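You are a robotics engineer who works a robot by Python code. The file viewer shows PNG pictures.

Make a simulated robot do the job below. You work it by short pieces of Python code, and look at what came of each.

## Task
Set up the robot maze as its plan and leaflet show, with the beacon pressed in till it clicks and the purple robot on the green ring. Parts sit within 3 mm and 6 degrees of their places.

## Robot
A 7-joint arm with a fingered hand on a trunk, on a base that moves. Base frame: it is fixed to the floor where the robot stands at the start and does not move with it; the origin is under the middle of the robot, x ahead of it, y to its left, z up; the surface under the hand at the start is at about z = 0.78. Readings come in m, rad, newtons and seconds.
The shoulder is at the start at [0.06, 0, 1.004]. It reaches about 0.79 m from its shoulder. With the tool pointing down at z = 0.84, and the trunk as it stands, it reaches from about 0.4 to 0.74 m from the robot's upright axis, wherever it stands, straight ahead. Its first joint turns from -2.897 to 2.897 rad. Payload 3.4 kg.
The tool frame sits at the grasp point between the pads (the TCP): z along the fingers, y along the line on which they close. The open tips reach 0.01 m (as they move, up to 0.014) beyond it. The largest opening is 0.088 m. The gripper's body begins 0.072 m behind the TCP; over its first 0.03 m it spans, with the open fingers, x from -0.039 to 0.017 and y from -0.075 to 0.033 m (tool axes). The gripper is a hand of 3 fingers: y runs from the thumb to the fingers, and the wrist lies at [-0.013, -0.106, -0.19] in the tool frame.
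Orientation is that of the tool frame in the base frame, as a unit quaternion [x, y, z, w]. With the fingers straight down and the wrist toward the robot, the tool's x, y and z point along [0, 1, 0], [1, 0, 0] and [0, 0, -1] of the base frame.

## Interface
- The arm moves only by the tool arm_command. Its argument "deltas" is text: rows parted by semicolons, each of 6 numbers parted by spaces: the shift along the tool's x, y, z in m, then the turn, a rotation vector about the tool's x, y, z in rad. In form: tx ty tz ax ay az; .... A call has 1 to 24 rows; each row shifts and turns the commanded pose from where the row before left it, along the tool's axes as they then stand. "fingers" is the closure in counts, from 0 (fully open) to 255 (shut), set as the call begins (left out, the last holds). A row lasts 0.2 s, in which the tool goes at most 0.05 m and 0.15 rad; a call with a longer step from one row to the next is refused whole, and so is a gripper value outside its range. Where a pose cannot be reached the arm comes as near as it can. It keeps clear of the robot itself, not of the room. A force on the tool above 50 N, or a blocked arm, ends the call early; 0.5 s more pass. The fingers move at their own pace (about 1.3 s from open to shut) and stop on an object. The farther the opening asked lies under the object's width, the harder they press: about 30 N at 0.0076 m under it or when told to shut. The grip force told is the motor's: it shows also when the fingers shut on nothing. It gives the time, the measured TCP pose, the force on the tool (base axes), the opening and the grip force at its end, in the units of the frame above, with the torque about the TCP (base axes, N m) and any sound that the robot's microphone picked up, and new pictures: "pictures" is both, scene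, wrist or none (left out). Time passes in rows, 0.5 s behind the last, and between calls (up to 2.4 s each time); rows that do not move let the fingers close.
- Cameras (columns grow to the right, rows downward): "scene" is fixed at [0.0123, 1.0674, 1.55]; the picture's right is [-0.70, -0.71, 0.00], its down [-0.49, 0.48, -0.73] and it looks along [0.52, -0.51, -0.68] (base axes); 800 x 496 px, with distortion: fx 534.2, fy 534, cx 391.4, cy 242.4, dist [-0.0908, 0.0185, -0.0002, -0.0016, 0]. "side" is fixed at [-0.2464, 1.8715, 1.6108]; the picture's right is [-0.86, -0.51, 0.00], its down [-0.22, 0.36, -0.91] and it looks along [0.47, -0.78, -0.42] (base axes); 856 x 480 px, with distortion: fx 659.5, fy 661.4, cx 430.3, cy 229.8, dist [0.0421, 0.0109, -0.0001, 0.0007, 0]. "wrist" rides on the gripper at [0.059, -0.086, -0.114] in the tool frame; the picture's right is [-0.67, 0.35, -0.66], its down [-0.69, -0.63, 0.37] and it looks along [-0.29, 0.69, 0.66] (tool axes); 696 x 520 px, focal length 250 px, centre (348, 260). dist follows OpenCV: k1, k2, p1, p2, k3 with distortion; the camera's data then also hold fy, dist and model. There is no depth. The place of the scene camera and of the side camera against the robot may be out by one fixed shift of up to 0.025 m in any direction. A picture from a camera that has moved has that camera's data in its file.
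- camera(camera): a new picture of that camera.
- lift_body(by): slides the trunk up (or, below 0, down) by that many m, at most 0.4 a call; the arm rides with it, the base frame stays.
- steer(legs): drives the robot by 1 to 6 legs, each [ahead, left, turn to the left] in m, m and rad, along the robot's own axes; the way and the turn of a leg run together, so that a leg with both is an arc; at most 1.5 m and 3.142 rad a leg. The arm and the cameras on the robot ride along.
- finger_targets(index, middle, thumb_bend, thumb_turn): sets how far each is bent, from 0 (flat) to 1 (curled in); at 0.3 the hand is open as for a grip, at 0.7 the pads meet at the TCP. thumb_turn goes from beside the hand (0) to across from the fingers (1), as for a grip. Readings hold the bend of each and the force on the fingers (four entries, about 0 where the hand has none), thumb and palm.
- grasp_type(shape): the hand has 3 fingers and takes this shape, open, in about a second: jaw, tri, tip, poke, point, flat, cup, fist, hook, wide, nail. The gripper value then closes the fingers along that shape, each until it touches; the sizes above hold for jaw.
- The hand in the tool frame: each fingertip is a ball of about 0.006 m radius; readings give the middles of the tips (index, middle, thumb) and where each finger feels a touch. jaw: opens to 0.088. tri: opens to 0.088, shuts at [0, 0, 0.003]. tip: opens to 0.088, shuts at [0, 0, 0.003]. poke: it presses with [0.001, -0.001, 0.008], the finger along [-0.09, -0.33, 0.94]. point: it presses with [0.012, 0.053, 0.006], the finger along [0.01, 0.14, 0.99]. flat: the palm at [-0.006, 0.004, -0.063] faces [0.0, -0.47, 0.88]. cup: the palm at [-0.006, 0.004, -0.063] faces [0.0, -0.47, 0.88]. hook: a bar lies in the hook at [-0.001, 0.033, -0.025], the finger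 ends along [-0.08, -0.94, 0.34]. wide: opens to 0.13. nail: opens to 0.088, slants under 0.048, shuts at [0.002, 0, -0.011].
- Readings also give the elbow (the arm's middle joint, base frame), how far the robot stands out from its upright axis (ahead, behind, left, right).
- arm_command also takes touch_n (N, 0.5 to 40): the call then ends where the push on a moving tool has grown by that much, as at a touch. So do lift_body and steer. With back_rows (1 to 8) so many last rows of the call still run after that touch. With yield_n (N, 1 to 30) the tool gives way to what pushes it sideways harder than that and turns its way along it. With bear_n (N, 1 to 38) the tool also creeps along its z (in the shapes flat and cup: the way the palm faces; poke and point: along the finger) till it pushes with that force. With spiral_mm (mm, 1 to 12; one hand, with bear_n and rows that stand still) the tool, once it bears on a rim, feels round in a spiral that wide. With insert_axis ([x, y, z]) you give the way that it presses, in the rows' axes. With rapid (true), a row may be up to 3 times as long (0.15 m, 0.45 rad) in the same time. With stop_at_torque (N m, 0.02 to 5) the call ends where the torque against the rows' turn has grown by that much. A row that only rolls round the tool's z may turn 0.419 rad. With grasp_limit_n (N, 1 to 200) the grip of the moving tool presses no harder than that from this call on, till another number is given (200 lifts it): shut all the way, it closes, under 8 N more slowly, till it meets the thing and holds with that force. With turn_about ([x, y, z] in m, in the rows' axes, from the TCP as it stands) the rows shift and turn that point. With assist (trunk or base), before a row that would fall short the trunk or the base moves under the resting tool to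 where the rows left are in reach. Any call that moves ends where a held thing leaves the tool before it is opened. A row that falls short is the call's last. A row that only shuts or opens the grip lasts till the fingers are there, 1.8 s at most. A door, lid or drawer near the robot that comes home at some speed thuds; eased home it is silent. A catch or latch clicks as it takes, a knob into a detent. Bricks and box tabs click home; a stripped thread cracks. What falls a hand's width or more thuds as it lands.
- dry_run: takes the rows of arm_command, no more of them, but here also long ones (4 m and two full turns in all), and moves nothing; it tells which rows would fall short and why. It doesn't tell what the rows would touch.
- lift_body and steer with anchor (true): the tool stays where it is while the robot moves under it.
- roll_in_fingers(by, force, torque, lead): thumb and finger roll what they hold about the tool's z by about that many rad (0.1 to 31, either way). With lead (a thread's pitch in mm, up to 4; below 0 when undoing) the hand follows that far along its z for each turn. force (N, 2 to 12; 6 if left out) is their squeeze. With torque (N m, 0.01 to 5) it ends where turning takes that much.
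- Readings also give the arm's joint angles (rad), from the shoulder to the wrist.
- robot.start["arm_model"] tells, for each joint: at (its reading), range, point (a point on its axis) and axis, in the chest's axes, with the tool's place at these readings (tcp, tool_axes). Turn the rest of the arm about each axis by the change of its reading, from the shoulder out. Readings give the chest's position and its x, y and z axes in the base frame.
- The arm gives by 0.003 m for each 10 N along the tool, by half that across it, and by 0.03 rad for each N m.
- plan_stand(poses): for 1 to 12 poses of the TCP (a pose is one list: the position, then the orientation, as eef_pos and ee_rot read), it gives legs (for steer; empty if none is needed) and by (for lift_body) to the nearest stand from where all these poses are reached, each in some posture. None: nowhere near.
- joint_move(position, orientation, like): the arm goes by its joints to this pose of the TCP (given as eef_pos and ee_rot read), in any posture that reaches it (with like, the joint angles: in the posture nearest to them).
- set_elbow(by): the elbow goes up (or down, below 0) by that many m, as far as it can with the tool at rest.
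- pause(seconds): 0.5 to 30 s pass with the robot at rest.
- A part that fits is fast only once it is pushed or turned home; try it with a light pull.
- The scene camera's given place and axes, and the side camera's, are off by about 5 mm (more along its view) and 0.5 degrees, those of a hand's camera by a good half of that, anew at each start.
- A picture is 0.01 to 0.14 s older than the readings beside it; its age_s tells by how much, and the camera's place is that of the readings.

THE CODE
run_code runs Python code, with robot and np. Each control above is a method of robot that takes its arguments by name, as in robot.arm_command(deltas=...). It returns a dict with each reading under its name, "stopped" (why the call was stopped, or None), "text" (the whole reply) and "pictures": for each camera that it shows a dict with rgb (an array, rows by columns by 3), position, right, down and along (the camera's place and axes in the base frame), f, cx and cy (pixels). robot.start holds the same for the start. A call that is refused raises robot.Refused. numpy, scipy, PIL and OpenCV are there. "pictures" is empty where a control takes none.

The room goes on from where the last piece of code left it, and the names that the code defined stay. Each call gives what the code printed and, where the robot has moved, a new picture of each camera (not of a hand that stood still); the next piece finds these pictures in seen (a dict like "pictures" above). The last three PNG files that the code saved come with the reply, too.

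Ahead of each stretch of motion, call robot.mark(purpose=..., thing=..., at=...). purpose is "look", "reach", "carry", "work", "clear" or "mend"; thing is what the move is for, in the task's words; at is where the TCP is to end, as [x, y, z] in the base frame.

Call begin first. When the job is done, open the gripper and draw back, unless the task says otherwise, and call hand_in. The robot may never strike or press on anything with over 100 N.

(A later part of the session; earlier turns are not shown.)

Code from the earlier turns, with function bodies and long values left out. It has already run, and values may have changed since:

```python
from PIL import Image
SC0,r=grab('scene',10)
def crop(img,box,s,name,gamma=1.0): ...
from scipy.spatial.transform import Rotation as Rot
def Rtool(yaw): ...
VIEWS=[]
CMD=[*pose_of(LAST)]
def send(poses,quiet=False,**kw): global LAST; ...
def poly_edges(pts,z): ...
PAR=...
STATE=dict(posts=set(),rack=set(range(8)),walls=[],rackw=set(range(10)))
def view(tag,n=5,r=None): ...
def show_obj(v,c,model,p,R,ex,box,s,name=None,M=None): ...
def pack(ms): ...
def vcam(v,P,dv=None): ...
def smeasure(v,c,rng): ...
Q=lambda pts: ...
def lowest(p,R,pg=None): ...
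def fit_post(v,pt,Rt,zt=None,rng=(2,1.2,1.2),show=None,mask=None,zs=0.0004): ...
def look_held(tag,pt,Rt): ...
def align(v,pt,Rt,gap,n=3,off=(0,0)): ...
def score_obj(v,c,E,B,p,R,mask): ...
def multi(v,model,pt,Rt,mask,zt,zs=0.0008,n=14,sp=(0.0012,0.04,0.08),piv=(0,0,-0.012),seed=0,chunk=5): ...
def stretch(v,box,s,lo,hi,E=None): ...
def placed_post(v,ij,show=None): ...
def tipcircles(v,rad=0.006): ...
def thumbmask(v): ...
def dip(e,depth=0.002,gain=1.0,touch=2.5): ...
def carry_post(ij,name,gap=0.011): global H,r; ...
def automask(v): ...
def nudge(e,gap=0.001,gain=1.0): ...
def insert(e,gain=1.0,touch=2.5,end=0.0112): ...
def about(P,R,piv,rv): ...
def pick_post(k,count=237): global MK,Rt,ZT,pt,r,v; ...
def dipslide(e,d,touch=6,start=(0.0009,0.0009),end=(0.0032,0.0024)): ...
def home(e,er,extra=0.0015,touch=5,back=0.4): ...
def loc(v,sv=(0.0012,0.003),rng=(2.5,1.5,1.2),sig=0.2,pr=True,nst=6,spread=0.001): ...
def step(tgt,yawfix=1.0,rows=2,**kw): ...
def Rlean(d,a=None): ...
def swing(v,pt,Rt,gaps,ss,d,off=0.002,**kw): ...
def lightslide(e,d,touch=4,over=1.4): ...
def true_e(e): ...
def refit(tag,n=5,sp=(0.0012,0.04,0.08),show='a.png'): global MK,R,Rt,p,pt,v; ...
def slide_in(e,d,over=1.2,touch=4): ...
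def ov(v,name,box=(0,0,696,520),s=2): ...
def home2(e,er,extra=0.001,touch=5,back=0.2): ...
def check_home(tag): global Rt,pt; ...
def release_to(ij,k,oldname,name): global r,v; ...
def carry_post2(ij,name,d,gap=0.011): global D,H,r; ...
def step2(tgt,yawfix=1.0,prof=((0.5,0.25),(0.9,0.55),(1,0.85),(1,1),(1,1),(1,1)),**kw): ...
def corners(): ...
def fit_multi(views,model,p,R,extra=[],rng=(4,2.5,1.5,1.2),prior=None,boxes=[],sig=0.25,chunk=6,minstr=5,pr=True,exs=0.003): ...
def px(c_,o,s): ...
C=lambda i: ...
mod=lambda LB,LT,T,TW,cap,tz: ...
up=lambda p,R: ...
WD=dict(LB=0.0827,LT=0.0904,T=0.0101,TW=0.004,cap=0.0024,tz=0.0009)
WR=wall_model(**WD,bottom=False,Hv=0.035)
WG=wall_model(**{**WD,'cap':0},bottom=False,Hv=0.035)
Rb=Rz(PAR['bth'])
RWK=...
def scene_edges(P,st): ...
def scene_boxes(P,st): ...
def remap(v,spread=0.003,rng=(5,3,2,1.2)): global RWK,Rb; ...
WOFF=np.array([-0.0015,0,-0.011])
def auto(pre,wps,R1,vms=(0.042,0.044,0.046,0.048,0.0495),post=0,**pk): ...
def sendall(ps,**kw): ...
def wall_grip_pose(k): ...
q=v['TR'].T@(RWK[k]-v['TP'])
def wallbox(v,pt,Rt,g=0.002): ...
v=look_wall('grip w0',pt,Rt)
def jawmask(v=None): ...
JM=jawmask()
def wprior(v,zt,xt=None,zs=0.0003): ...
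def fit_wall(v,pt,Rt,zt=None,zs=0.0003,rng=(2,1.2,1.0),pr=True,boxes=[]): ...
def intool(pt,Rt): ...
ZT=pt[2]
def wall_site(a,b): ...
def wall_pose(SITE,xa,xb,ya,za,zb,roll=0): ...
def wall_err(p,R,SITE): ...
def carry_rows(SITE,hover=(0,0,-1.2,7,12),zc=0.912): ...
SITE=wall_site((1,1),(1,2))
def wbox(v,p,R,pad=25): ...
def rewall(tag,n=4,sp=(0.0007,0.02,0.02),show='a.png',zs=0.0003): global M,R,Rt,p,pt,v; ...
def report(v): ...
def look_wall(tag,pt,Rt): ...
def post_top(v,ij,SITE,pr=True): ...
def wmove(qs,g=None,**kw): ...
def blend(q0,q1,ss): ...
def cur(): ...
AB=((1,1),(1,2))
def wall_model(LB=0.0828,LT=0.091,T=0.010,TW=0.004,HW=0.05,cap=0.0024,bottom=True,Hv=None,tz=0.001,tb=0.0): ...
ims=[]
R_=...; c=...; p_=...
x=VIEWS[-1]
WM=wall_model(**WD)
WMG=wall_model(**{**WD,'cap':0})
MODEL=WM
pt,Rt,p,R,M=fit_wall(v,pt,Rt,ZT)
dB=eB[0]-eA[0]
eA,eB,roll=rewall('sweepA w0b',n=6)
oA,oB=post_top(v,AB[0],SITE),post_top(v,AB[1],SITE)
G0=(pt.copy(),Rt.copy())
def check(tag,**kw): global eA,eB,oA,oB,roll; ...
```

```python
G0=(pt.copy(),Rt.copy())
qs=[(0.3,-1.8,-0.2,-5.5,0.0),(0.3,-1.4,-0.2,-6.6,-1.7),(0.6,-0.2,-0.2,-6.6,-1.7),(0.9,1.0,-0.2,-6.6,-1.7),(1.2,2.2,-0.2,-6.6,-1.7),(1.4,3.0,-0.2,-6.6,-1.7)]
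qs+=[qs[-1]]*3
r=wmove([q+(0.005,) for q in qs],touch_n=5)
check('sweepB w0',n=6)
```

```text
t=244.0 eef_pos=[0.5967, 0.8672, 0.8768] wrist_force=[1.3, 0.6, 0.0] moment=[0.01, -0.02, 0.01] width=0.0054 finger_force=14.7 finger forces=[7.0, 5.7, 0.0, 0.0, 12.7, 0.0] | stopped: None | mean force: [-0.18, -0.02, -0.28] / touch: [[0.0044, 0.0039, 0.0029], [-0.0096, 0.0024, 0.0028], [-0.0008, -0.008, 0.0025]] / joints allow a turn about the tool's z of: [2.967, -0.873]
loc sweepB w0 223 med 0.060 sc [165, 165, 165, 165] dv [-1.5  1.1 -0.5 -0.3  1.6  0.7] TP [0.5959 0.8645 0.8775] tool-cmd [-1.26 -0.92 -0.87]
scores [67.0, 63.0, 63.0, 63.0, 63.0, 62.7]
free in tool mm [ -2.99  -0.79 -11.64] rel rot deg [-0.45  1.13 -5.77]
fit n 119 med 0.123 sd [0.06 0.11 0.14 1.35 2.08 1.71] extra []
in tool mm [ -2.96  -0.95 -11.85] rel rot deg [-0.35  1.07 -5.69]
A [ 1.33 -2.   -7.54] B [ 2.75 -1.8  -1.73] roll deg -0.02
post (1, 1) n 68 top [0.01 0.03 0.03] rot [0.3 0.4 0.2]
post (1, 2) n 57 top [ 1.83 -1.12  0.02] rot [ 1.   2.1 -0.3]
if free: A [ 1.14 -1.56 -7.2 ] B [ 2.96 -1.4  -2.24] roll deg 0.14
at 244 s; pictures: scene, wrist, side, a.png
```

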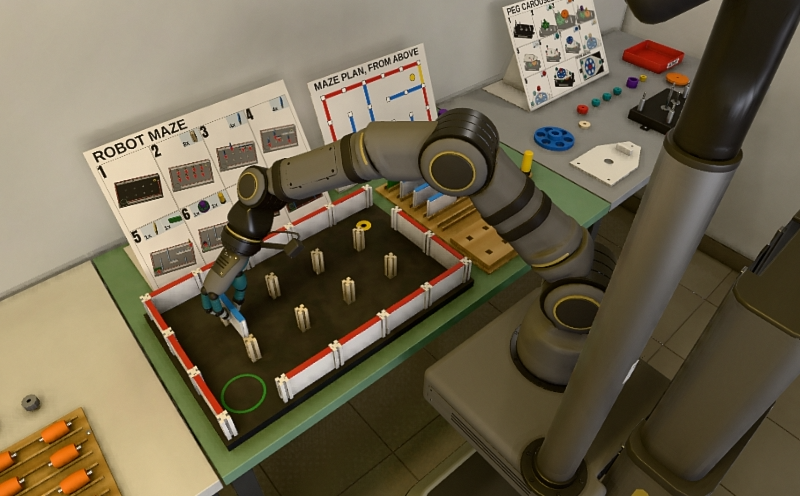

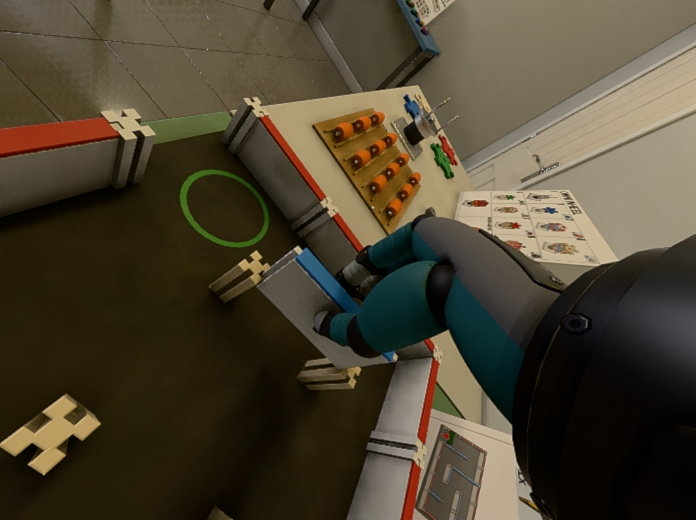

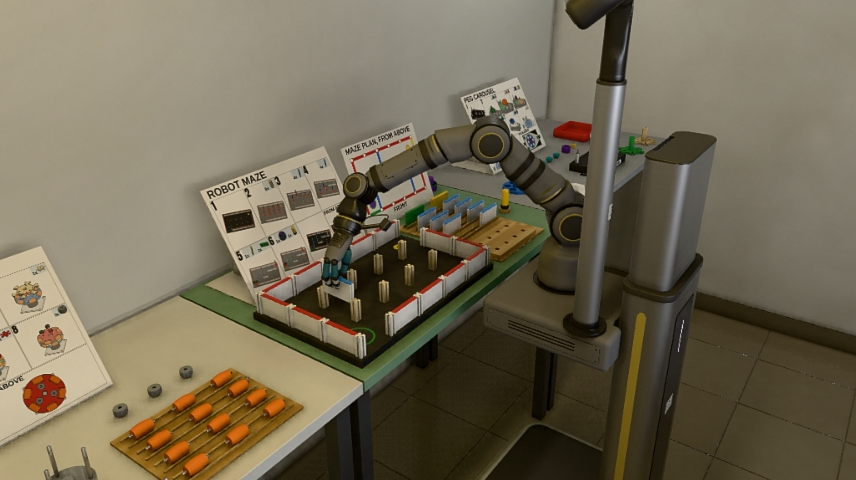

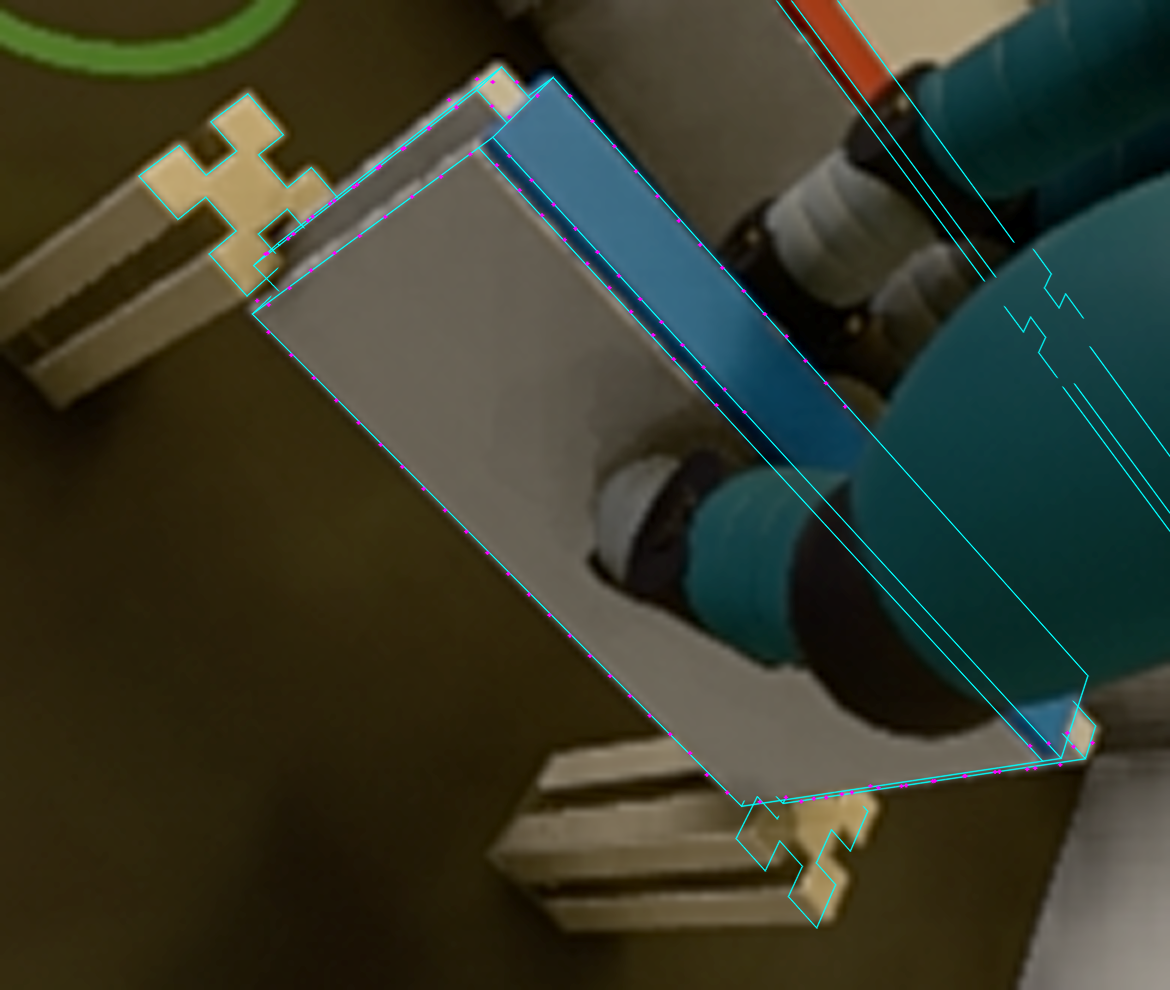

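```python
G0=(pt.copy(),Rt.copy())
qs=[(1.2,2.4,-1.6,-8.6,-3.2),(0.9,1.5,-0.9,-9.6,-4.8),(0.6,0.6,-0.4,-10.2,-6)]
qs+=[qs[-1]]*3
r=wmove([q+(0.0,) for q in qs],touch_n=5)
check('B in w0',n=6)
```

```text
t=245.6 eef_pos=[0.5976, 0.865, 0.8745] wrist_force=[0.2, -0.1, 0.5] moment=[0.0, 0.0, -0.01] width=0.0051 finger_force=14.7 finger forces=[6.5, 6.6, 0.1, 0.1, 13.0, 0.0] | stopped: None | mean force: [-0.17, -0.18, -0.33] / touch: [[0.0061, 0.0043, 0.0037], [-0.0093, 0.0032, 0.003], [0.0005, -0.0074, 0.0016]] / joints allow a turn about the tool's z of: [2.967, -0.873]
loc B in w0 220 med 0.064 sc [157, 157, 157, 157] dv [-1.8 -0.  -1.4 -1.9 -0.9  0.1] TP [0.5944 0.8634 0.8745] tool-cmd [-1.7  -0.79 -0.51]
scores [62.2, 61.2, 61.0, 60.9, 60.9, 57.7]
free in tool mm [ -2.68  -0.33 -11.4 ] rel rot deg [-0.94  2.15 -4.48]
fit n 118 med 0.147 sd [0.06 0.12 0.15 1.43 2.27 1.85] extra []
in tool mm [ -2.62  -0.59 -11.78] rel rot deg [-0.87  2.06 -4.39]
A [ -0.63  -0.08 -10.32] B [ 1.52  0.09 -5.29] roll deg 0.61
post (1, 1) n 68 top [-1.17  0.9   0.03] rot [-0.4 -1.   1.3]
post (1, 2) n 59 top [ 0.7  -0.26  0.01] rot [ 0.1  0.8 -0.1]
if free: A [ 0.87  0.09 -9.81] B [ 0.96  0.18 -5.69] roll deg -0.34
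at 246 s; pictures: scene, wrist, side, a.png
```

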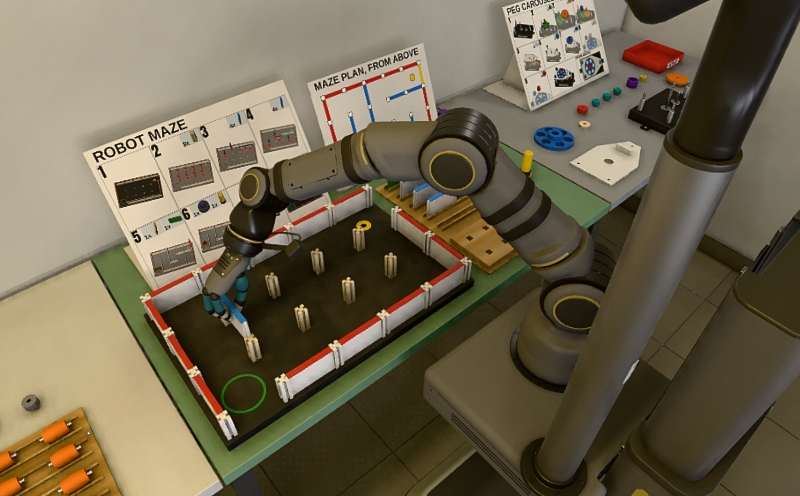

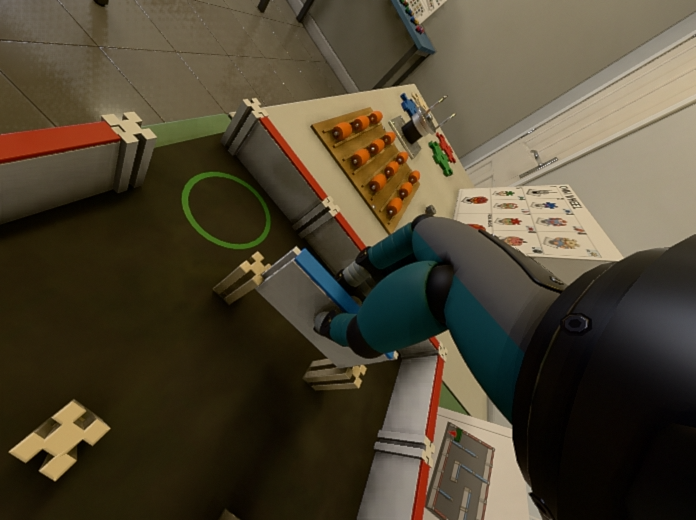

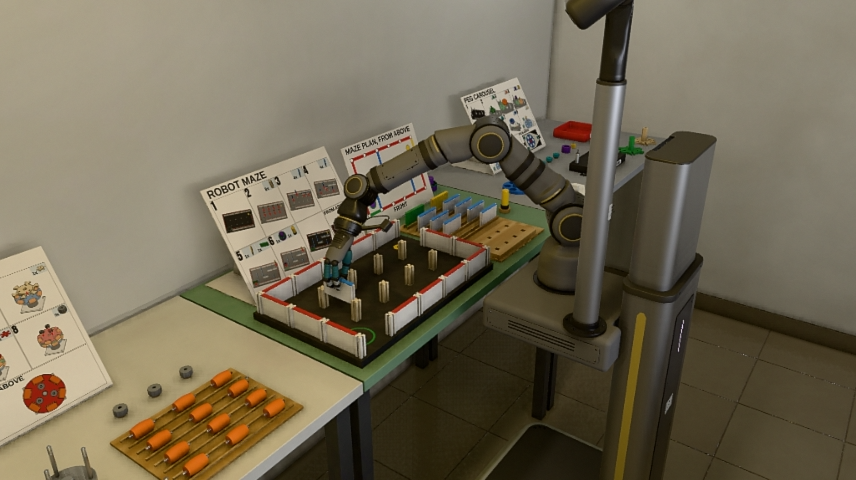

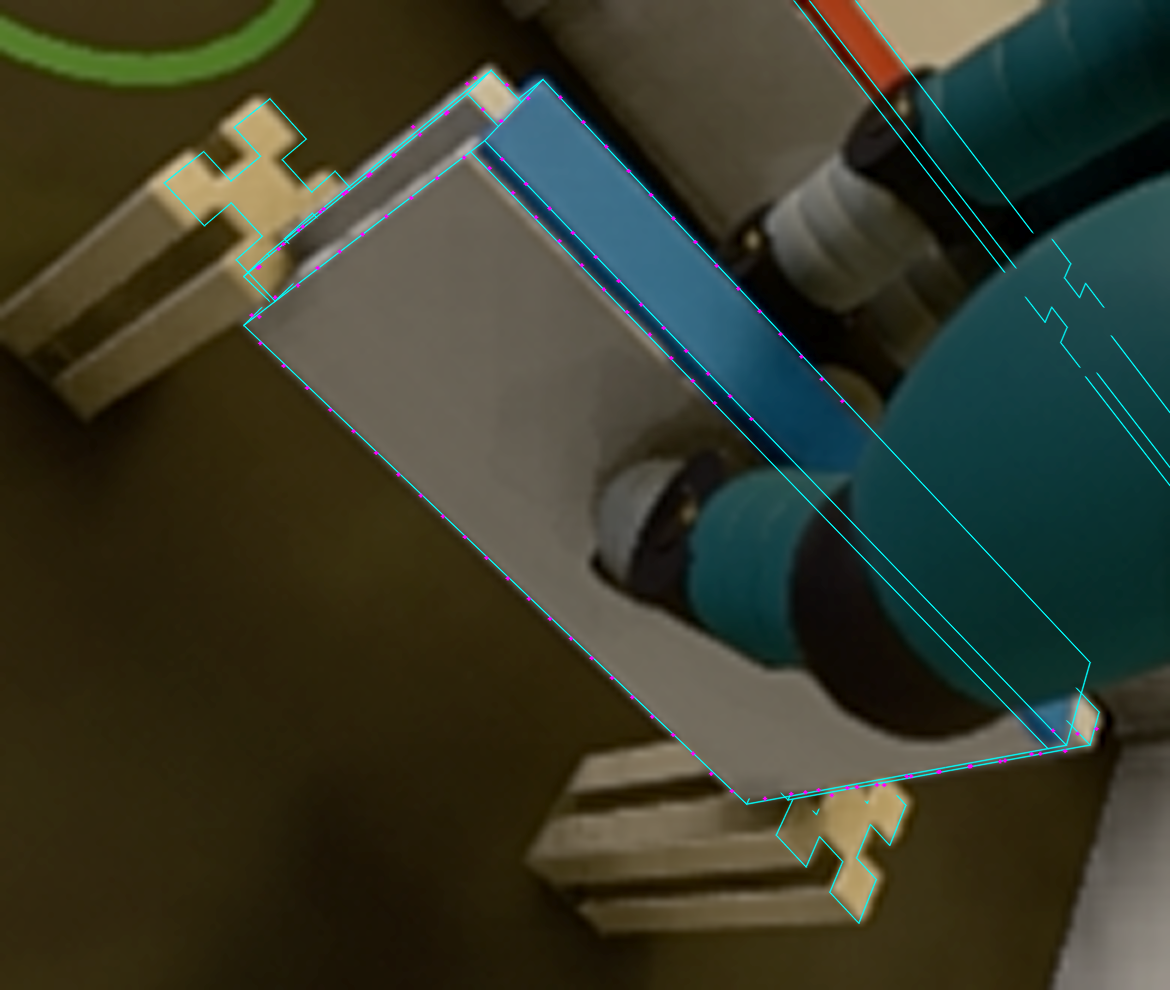

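```python
def wall_home(over=2.0,touch=6,xb=0.5):
    global G0
    G0=(pt.copy(),Rt.copy()); zm=(eA[2]+eB[2])/2; dz=eB[2]-eA[2]; zend=-48-over
    qs=[]; n=int(np.ceil((zm-zend)/4.8))
    for i in range(1,n+1):
        z=zm+(zend-zm)*i/n; w=max(0,1-i/3)
        qs.append((xb+(eA[0]-xb)*w,xb+(eB[0]-xb)*w,eA[1]*w-0.1*(1-w),z-dz*w/2,z+dz*w/2,roll*w))
    return wmove(qs+[qs[-1]]*2,touch_n=touch)
r=wall_home()
check('home w0',n=4)
```

```text
t=248.2 eef_pos=[0.6001, 0.8651, 0.8333] wrist_force=[0.3, -0.4, 2.4] moment=[-0.04, -0.01, 0.01] width=0.0051 finger_force=13.4 finger forces=[6.4, 6.8, 0.0, 0.1, 13.4, 0.0] | stopped: None | mean force: [-0.42, -0.16, 0.84] / touch: [[0.0052, 0.0036, 0.0027], [-0.008, 0.0029, 0.0033], [-0.0006, -0.0069, 0.002]] / joints allow a turn about the tool's z of: [2.793, -0.698]
loc home w0 245 med 0.106 sc [146, 146, 146, 146] dv [ 0.4 -1.  -0.7 -0.6 -0.1  0.7] TP [0.5974 0.8631 0.8337] tool-cmd [-0.84 -0.65  0.61]
scores [50.9, 50.8, 50.4, 41.3]
free in tool mm [ -2.28  -0.11 -11.4 ] rel rot deg [-1.35  2.08 -3.97]
fit n 99 med 0.135 sd [0.06 0.16 0.2  1.77 2.57 2.13] extra []
in tool mm [ -2.21  -0.53 -11.98] rel rot deg [-1.13  1.92 -3.78]
A [  0.12  -0.79 -48.91] B [  1.2   -0.78 -48.42] roll deg 0.18
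post (1, 1) n 71 top [-0.35  0.34  0.05] rot [ 0.1 -0.1  0.4]
post (1, 2) n 61 top [ 0.2  -0.18  0.06] rot [-0.   0.  -0.3]
if free: A [  0.44  -0.97 -48.91] B [  0.57  -0.97 -48.84] roll deg 0.33
at 248 s; pictures: scene, wrist, side, a.png
```

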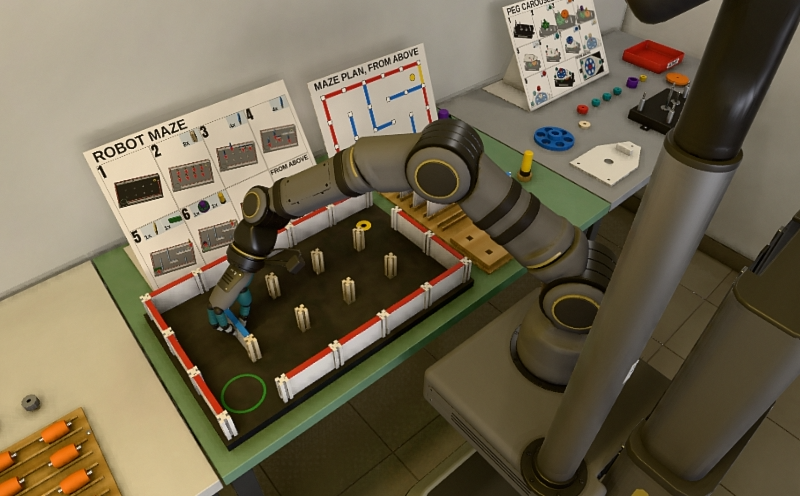

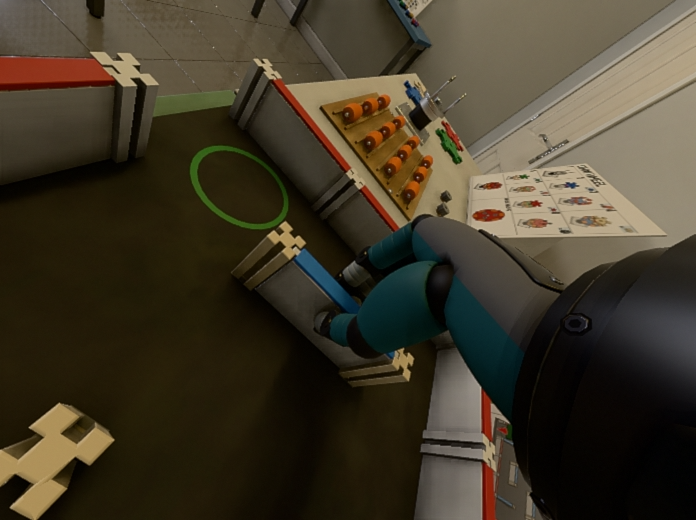

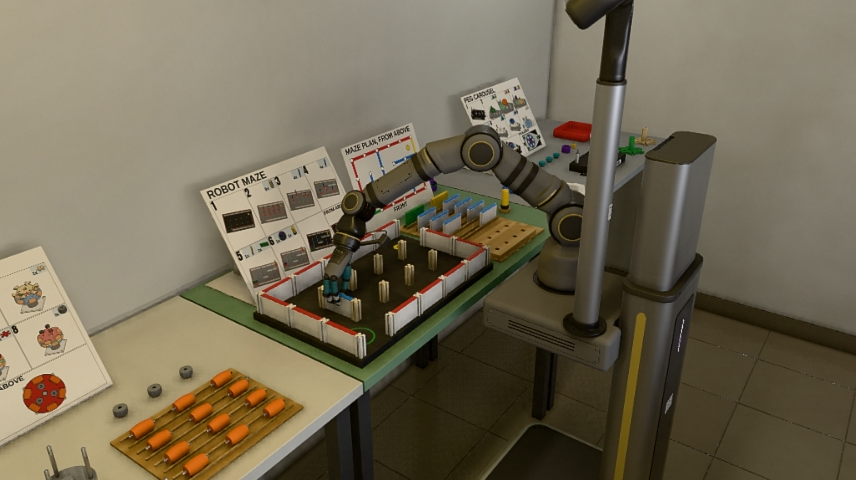

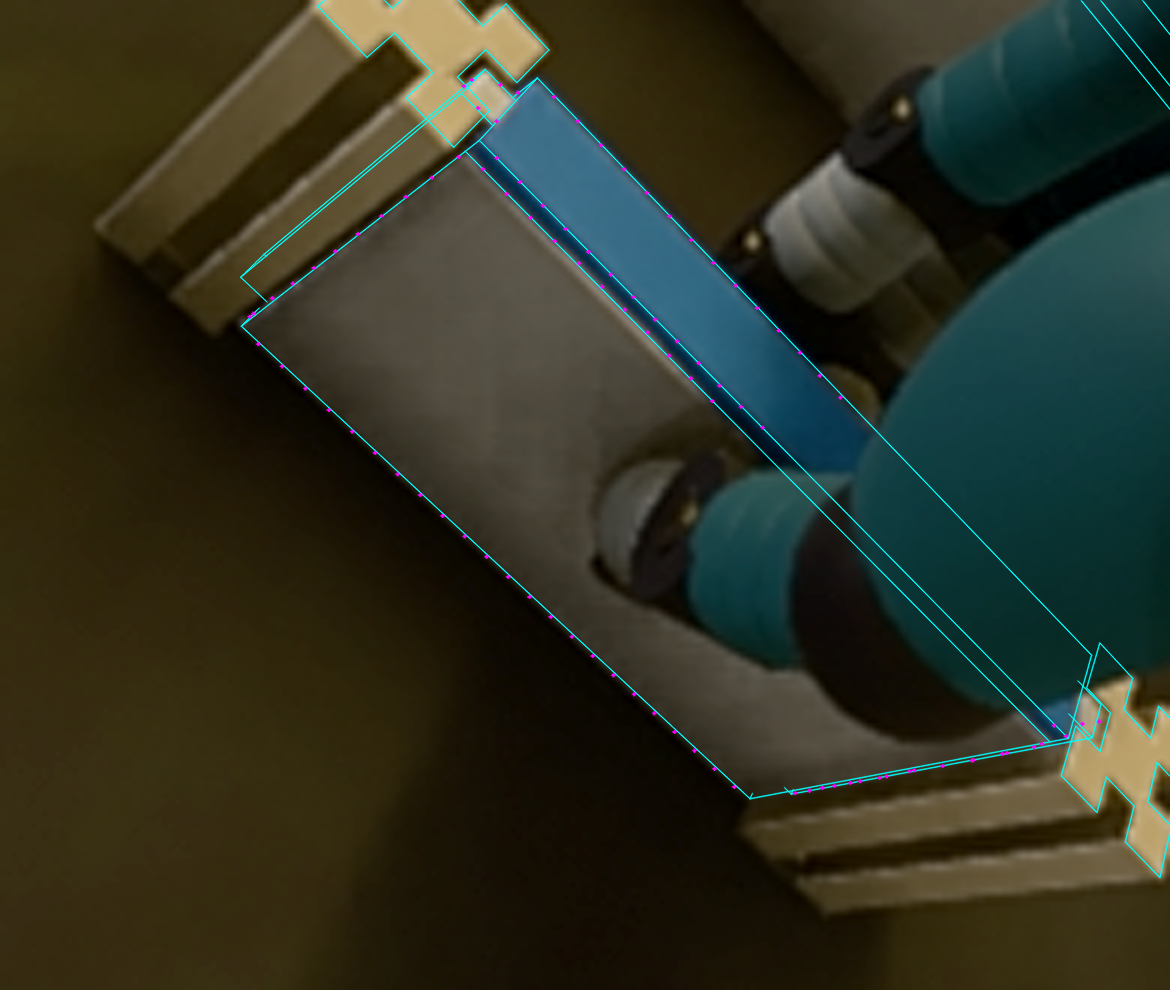

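```python
def next_wall(k,oldname,name):
    global v,r,q
    if AB not in STATE['walls']: STATE['walls'].append(AB)
    P1,R1=CMD[0].copy(),CMD[1].copy()
    robot.mark(purpose='clear',thing=oldname,at=[P1[0],P1[1],0.88])
    Pg,Rg=wall_grip_pose(k); Pc,Rc=Pg+OFFR,Rg.copy()
    L=np.linalg.norm((Pc-P1)[:2]); tot=L+0.055+0.068
    ps=auto([(P1,R1)],[np.r_[P1[:2],0.888],np.r_[Pc[:2],0.888],Pc],Rc,round_=0.025,rot_span=(0.04/tot,1-0.06/tot),wmax=0.145)
    print(len(ps))
    r=sendall(ps,fingers=178)
    robot.mark(purpose='reach',thing=name,at=Pg.tolist())
    v=view('at w%d'%k); loc(v,sv=(0.002,0.004),rng=(4,2.5,1.5,1.2),nst=6,spread=0.0015)
    q=v['TR'].T@(RWK[k]-v['TP']); print('wall in tool',q*1e3, np.degrees(Rot.from_matrix(v['TR']@Rtool(PAR['bth']).T).as_rotvec()),r['joint angles'])
def grip_wall(k):
    global v,r,pt,Rt,ZT,MODEL,p,R,M
    assert abs(q[1])<0.005 and abs(q[0])<0.007
    d=v['TR']@np.array([0,(q[1]+0.0008)*0.8,0]); z0=q[2]
    r=send([(CMD[0]+d,CMD[1])]*4,fingers=255); print(r['fingertips'])
    STATE['rackw'].discard(k)
    pt,Rt=q*[1,0,1],v['TR'].T@Rb
    v=look_wall('grip w%d'%k,pt,Rt)
    pt=v['TR'].T@(RWK[k]-v['TP']); Rt=v['TR'].T@Rb; intool(pt,Rt); ZT=(pt[2]+z0)/2-0.0003
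    MODEL=WR if k<8 else WG
    pt,Rt,p,R,M=fit_wall(v,pt,Rt,ZT,zs=0.0001); intool(pt,Rt); MODEL=WM if k<8 else WMG
    show_obj(v,vcam(v,PAR),lambda:MODEL,p,R,[],(240,230,420,390),6,'a.png',M)
OFFR=np.array([0.0015,-0.001,0.001])
next_wall(1,'first blue wall','second blue wall')
```

```text
21
t=254.6 eef_pos=[0.5996, 0.3349, 0.8239] wrist_force=[-0.3, -0.1, 0.3] moment=[0.0, 0.03, 0.01] width=0.0263 finger_force=0.0 finger forces=[0.0, 0.0, 0.1, 0.0, 0.0, 0.1] | stopped: None | joints allow a turn about the tool's z of: [0.524, -2.618]
loc at w1 371 med 0.133 sc [199, 199, 199, 198] dv [-0.2  0.7 -1.4 -0.6  0.6  1.5] TP [0.5971 0.3337 0.8232] tool-cmd [ 0.1  -1.37 -0.91]
wall in tool [  0.7361  -1.8289 -10.8988] [ 0.0693  0.2012 -0.1594] [0.124, 0.464, -0.405, 1.995, 1.37, 0.445, -1.649]
at 255 s; pictures: scene, wrist, side
```

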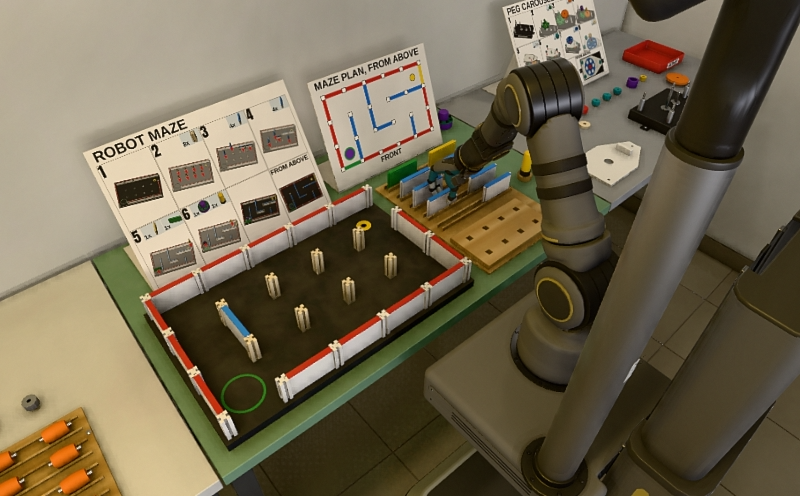

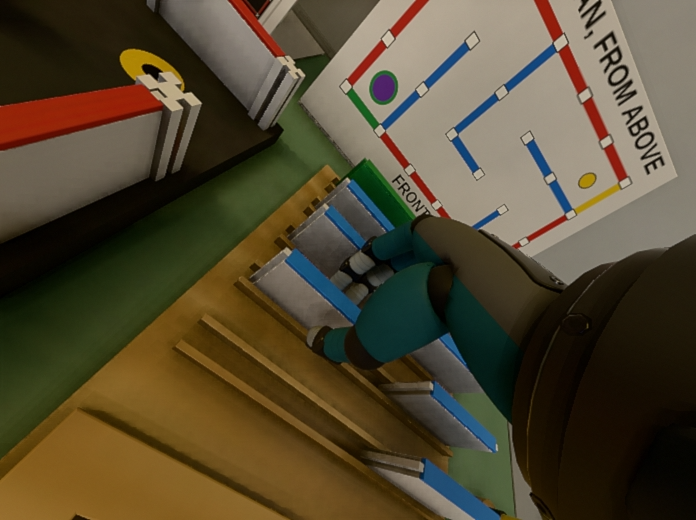

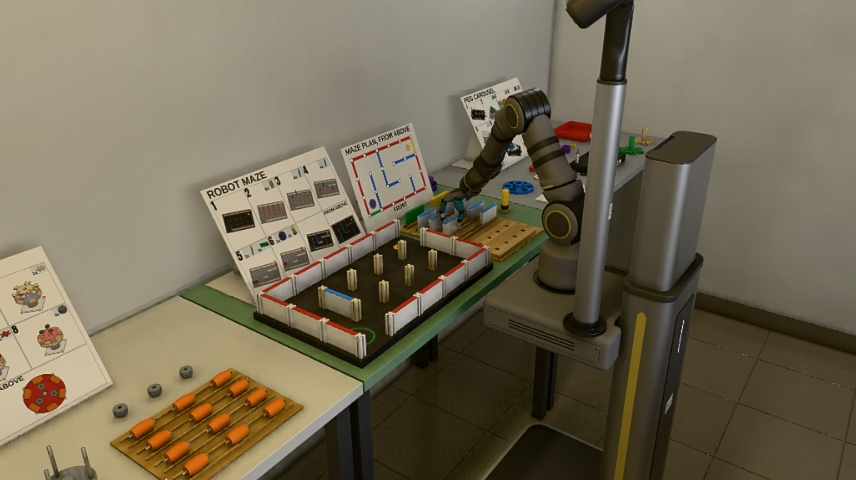

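```python
def grip_wall(k):
    global v,r,pt,Rt,ZT,MODEL,p,R,M
    assert abs(q[1])<0.005 and abs(q[0])<0.007
    d=v['TR']@np.array([(q[0]+0.0025)*0.8,(q[1]+0.0008)*0.8,0]); z0=q[2]
    r=send([(CMD[0]+d,CMD[1])]*4,fingers=255); print(r['fingertips'])
    STATE['rackw'].discard(k)
    pt,Rt=WOFF*[1,0,0]+[0,0,z0],v['TR'].T@Rb
    v=look_wall('grip w%d'%k,pt,Rt)
    pt=v['TR'].T@(RWK[k]-v['TP']); Rt=v['TR'].T@Rb; intool(pt,Rt); ZT=(pt[2]+z0)/2-0.0003
    MODEL=WR if k<8 else WG
    pt,Rt=multi(v,lambda:MODEL,pt,Rt,JM,ZT,zs=0.0002,n=5,sp=(0.001,0.015,0.02)); intool(pt,Rt); MODEL=WM if k<8 else WMG
    Rt=v['TR'].T@Rb
def carry_wall(a,b,name,hover=(0,0,-0.5,6,11)):
    global SITE,AB,r,G0
    AB=(a,b); SITE=wall_site(a,b)
    robot.mark(purpose='carry',thing=name,at=(SITE[0]-[0,0,0.012]).tolist())
    ps=carry_rows(SITE,hover); print(len(ps))
    r=sendall(ps); print(r['fingertips'],r['joint angles']); G0=(pt.copy(),Rt.copy())
    check('hover '+name,n=12,sp=(0.001,0.03,0.05))
_rw=rewall if '_rw' not in globals() else _rw
def rewall(tag,n=4,sp=(0.0007,0.02,0.02),show='a.png',zs=0.0001): return _rw(tag,n,sp,show,zs)
grip_wall(1)
carry_wall((2,2),(2,3),'second blue wall')
```

```text
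t=256.1 eef_pos=[0.5983, 0.3381, 0.8229] wrist_force=[1.4, -0.5, 0.1] moment=[0.02, -0.04, -0.08] width=0.0037 finger_force=30.3 finger forces=[18.3, 7.5, 0.1, 0.1, 24.8, 0.1] | stopped: None | mean force: [0.45, 0.11, 0.43] / touch: [[0.0067, 0.0031, 0.0033], [-0.009, 0.003, 0.0029], [-0.0006, -0.0065, 0.0021]] / joints allow a turn about the tool's z of: [0.349, -2.618]
[[0.0056, 0.0055, 0.0042], [-0.0089, 0.0061, 0.0034], [-0.0001, -0.0106, 0.0016]]
loc grip w1 335 med 0.112 sc [194, 194, 194, 193] dv [-0.6  0.9 -0.2 -1.   2.7  0.7] TP [0.5966 0.3379 0.8226] tool-cmd [ 0.24  0.23 -1.55]
in tool mm [ -3.46  -1.   -11.54] rel rot deg [-0.04 -0.14  0.21]
scores [36.4, 36.3, 35.8, 35.8, 17.2]
in tool mm [ -2.11  -3.03 -11.44] rel rot deg [-0.7  -1.72 -0.3 ]
20
t=261.2 eef_pos=[0.6893, 0.7588, 0.8936] wrist_force=[0.0, -0.4, 0.0] moment=[-0.02, 0.02, 0.02] width=0.0004 finger_force=29.9 finger forces=[23.0, 6.8, 0.0, 0.0, 30.0, 0.1] | stopped: None | touch: [[0.0059, 0.0043, 0.004], [-0.0101, 0.0026, 0.0015], [0.0019, -0.0071, 0.0018]] / joints allow a turn about the tool's z of: [2.793, -0.524]
[[0.0049, 0.0067, 0.005], [-0.0111, 0.0046, 0.0023], [0.0027, -0.0099, 0.0025]] [-0.377, 0.803, -0.087, 1.126, 0.768, 1.077, -1.602]
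loc hover second blue wall 218 med 0.052 sc [180, 180, 180, 180] dv [-1.2 -0.9 -1.8  0.4 -0.9  0.4] TP [0.6865 0.7562 0.8925] tool-cmd [-0.42 -0.32 -0.16]
scores [69.2, 51.2, 50.2, 34.3, 27.0, 26.3]
free in tool mm [ -0.95  -0.63 -11.79] rel rot deg [-3.59  4.83 -9.48]
fit n 126 med 0.123 sd [0.06 0.08 0.08 1.47 2.03 1.61] extra []
in tool mm [ -0.96  -0.48 -11.57] rel rot deg [-3.71  4.9  -9.61]
A [ 5.12 -2.19  4.86] B [-9.7  -0.29 15.83] roll deg 5.01
post (2, 2) n 63 top [-0.04 -0.08 -0.02] rot [0.1 0.1 0.2]
post (2, 3) n 21 top [-0.13 -0.02  0.01] rot [-0.1 -0.2  0.1]
if free: A [-0.55  0.23  7.5 ] B [-0.23  0.35 12.22] roll deg -0.32
at 261 s; pictures: scene, wrist, side, a.png
```

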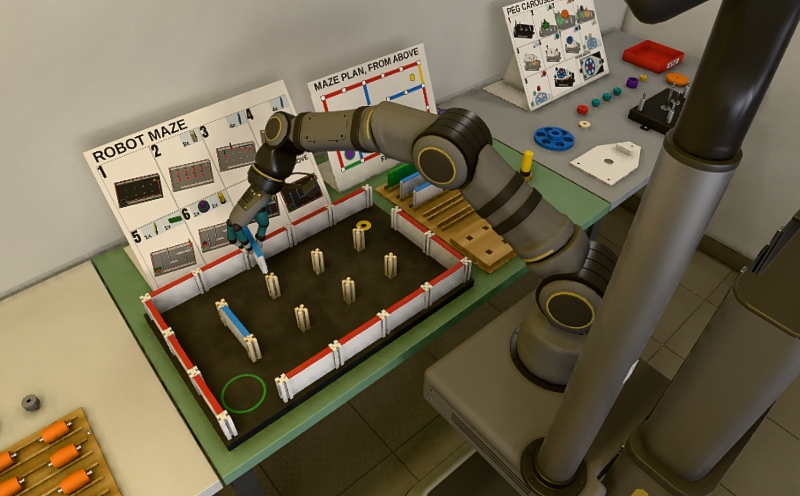

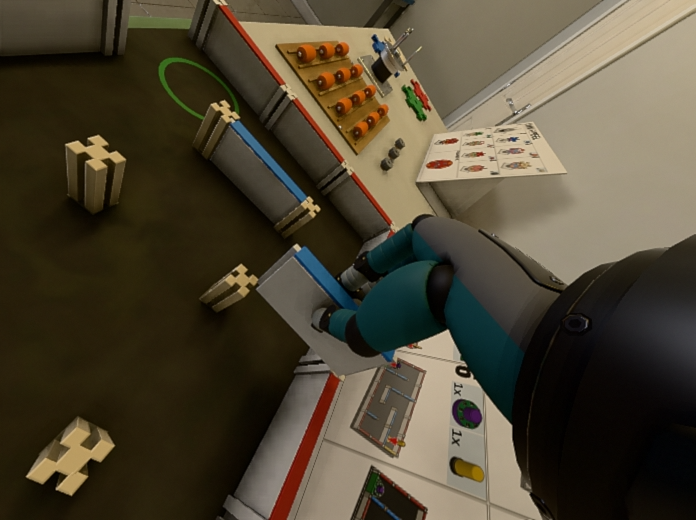

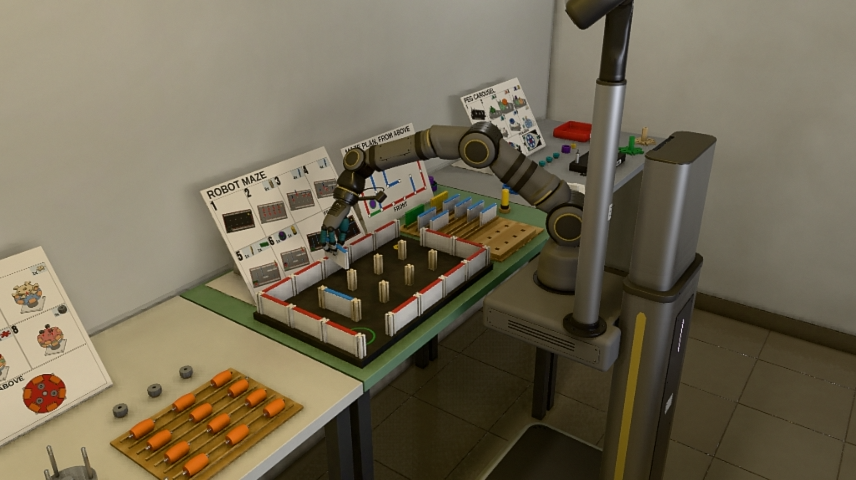

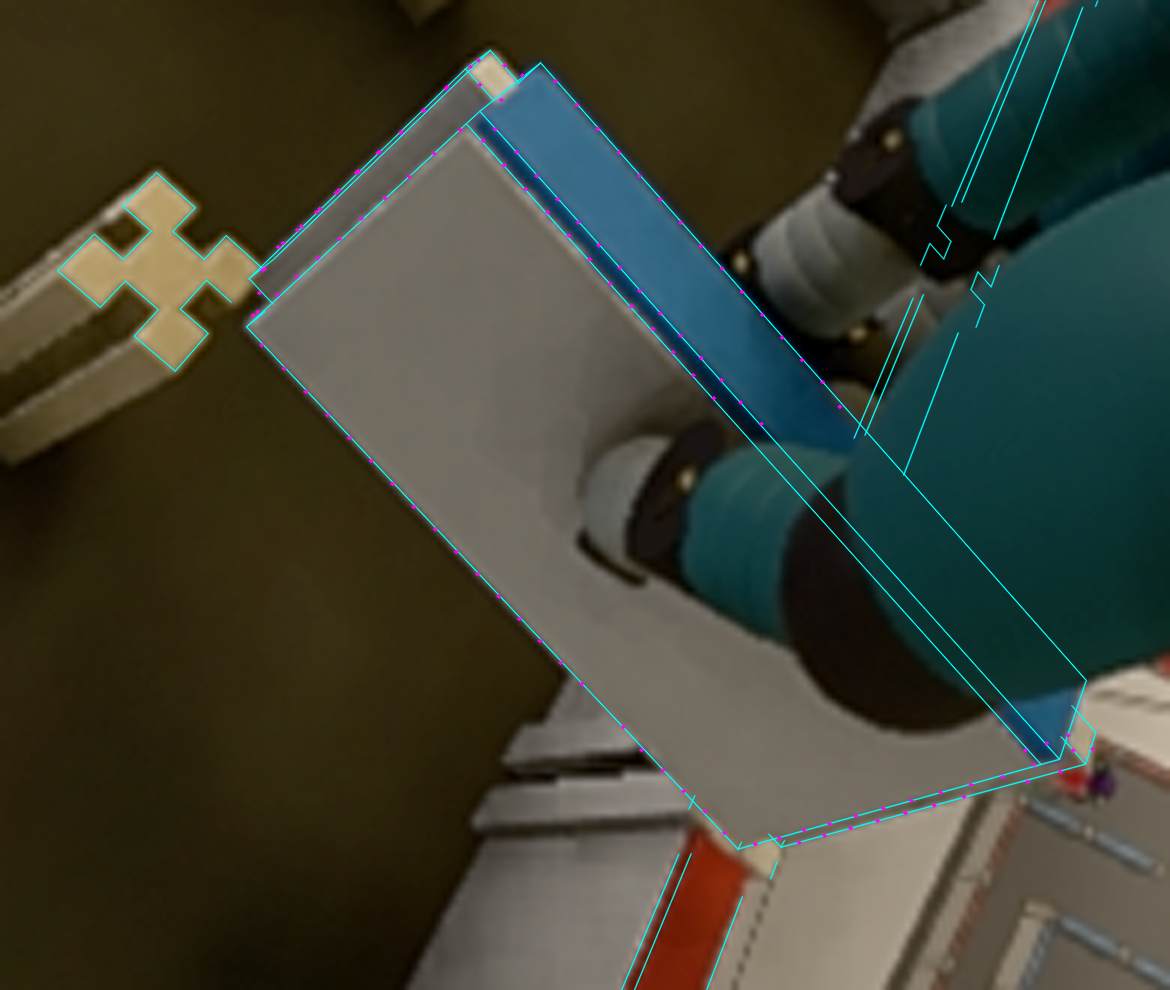

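```python
ZT=-0.0124; pt,Rt,p,R,M=fit_wall(v,pt,Rt,ZT,zs=0.0001); eA,eB,roll=wall_err(p,R,SITE); G0=(pt.copy(),Rt.copy())
r=wmove(blend(cur(),(0.8,0,-0.5,2.0,6.8,0),[.25,.65,.95,1,1]))
print(r['fingertips']); check('near w1',n=8,sp=(0.001,0.03,0.04))
```

```text
fit n 126 med 0.123 sd [0.06 0.08 0.09 1.49 1.91 1.59] extra []
A [ 4.55 -1.74  5.84] B [-9.7  -0.02 16.15] roll deg 4.72
t=262.5 eef_pos=[0.6896, 0.7557, 0.8854] wrist_force=[0.7, 0.5, -0.4] moment=[0.0, -0.01, -0.03] width=0.0002 finger_force=30.2 finger forces=[20.3, 8.5, 0.0, 0.1, 28.9, 0.0] | stopped: None | touch: [[0.0059, 0.0043, 0.004], [-0.0115, 0.0028, 0.002], [-0.0002, -0.0059, 0.0026]] / joints allow a turn about the tool's z of: [2.967, -0.175]
[[0.0058, 0.007, 0.0042], [-0.0108, 0.0074, 0.0026], [-0.0001, -0.0088, 0.0019]]
loc near w1 253 med 0.067 sc [189, 189, 189, 189] dv [-1.2 -0.7 -1.4  0.5 -0.6 -0.4] TP [0.6866 0.7544 0.8853] tool-cmd [-1.31 -1.87 -1.23]
scores [50.9, 32.0, 32.0, 32.0, 31.6, 19.5]
free in tool mm [ -2.4    1.   -10.97] rel rot deg [-2.86  7.1  -2.34]
fit n 116 med 0.179 sd [0.06 0.09 0.09 1.46 2.29 1.91] extra []
in tool mm [ -2.17   0.1  -12.3 ] rel rot deg [-2.72  6.72 -2.06]
A [-6.75 -1.1   1.24] B [ 3.52 -0.4   5.7 ] roll deg 2.04
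post (2, 2) n 48 top [-0.05 -0.11 -0.  ] rot [ 0.   0.2 -0.2]
post (2, 3) n 38 top [-0.13  0.05 -0.  ] rot [-0.  -0.2  0.2]
if free: A [-0.75  0.21  0.88] B [-1.83  0.35  5.8 ] roll deg 0.14
at 262 s; pictures: scene, wrist, side, a.png
```

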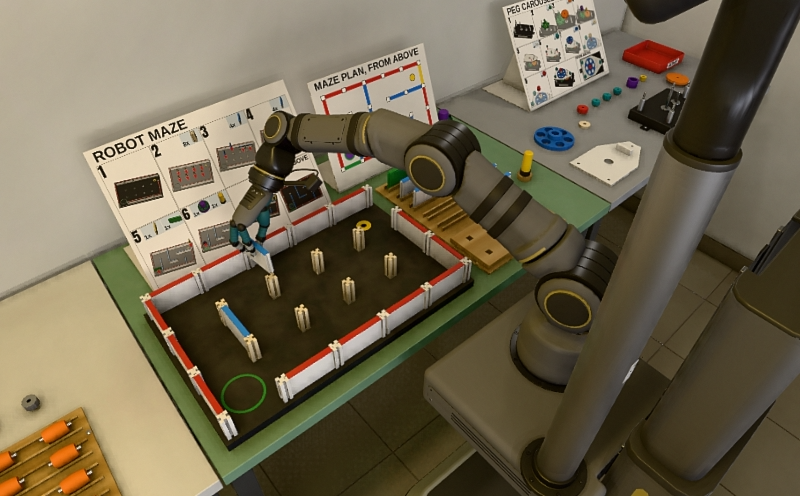

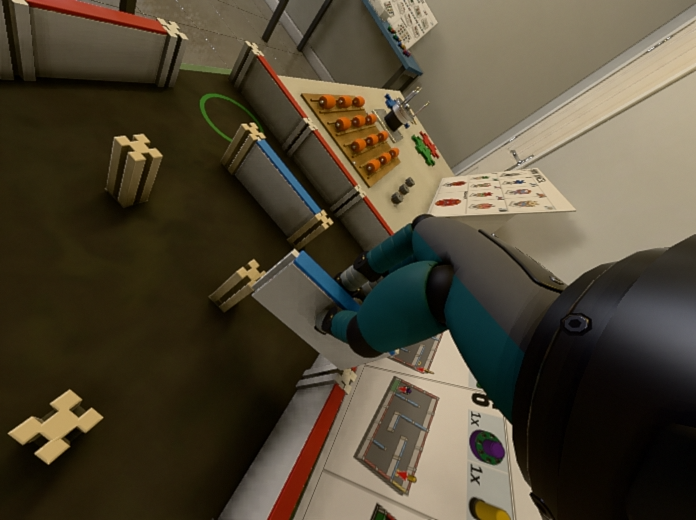

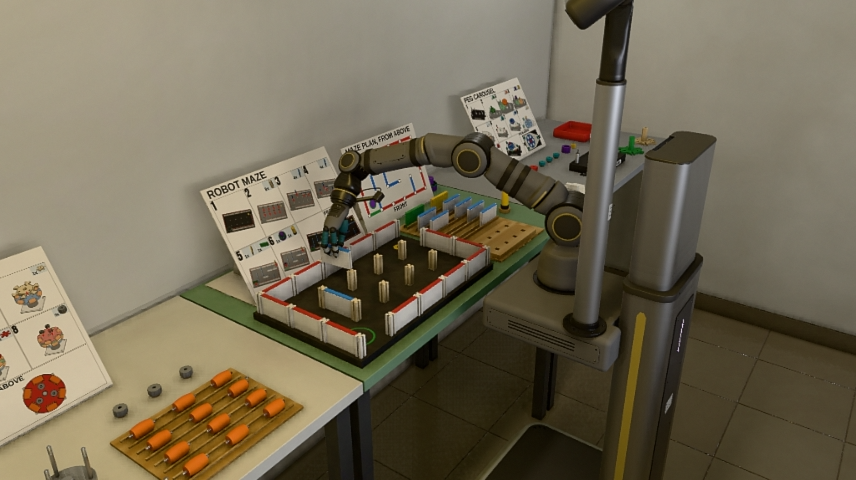

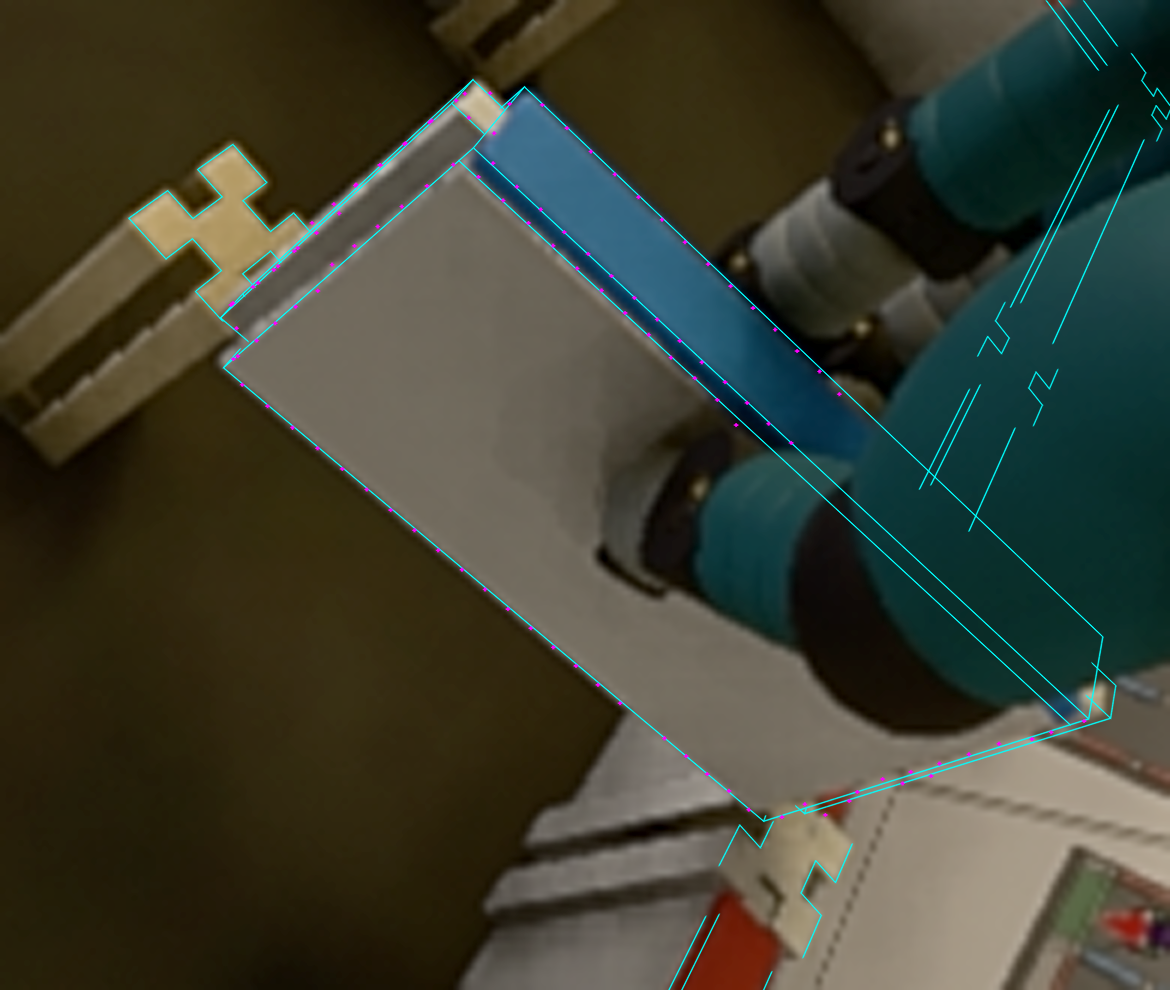

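```python
G0=(pt.copy(),Rt.copy())
r=wmove(blend(cur(),(0,0,-0.5,4.5,9.3,0),[(.2,.2,.2,.8,.8,.2),(.7,.7,.7,1,1,.7),[1]*6,[1]*6,[1]*6]),fingers=246)
print(r['fingertips']); check('ease w1',n=14,sp=(0.001,0.04,0.06))
```

```text
t=263.9 eef_pos=[0.6895, 0.7583, 0.8897] wrist_force=[0.1, 0.3, -0.4] moment=[0.03, 0.0, 0.0] width=0.0045 finger_force=7.0 finger forces=[4.7, 2.4, 0.1, 0.0, 7.2, 0.0] | stopped: None | mean force: [-0.12, -0.26, 0.12] / touch: [[0.0055, 0.0019, 0.0038], [-0.0096, 0.0034, 0.0026], [-0.0003, -0.0084, 0.0025]] / joints allow a turn about the tool's z of: [2.967, -0.349]
[[0.0058, 0.007, 0.0042], [-0.0086, 0.0074, 0.0029], [0.0005, -0.0128, 0.0027]]
loc ease w1 255 med 0.064 sc [200, 200, 200, 200] dv [-2.  -0.5 -1.1  1.2  1.4 -0.2] TP [0.6868 0.7553 0.8882] tool-cmd [-1.   -1.6  -1.91]
scores [51.8, 51.6, 36.7, 32.2, 29.5, 18.3]
free in tool mm [-3.69 -0.64 -9.76] rel rot deg [1.26 3.18 4.4 ]
fit n 96 med 0.141 sd [0.05 0.1  0.09 1.47 2.16 1.89] extra []
in tool mm [ -3.41  -2.39 -12.36] rel rot deg [1.42 2.5  4.58]
A [-4.34  0.98  6.45] B [6.98 1.7  5.66] roll deg -4.13
post (2, 2) n 67 top [-0.06 -0.12  0.02] rot [ 0.3  0.2 -0. ]
post (2, 3) n 48 top [-0.08  0.   -0.01] rot [ 0.  -0.1  0.1]
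if free: A [ 0.12 -0.82  3.8 ] B [ 0.58 -0.69  8.64] roll deg -0.08
at 264 s; pictures: scene, wrist, side, a.png
```

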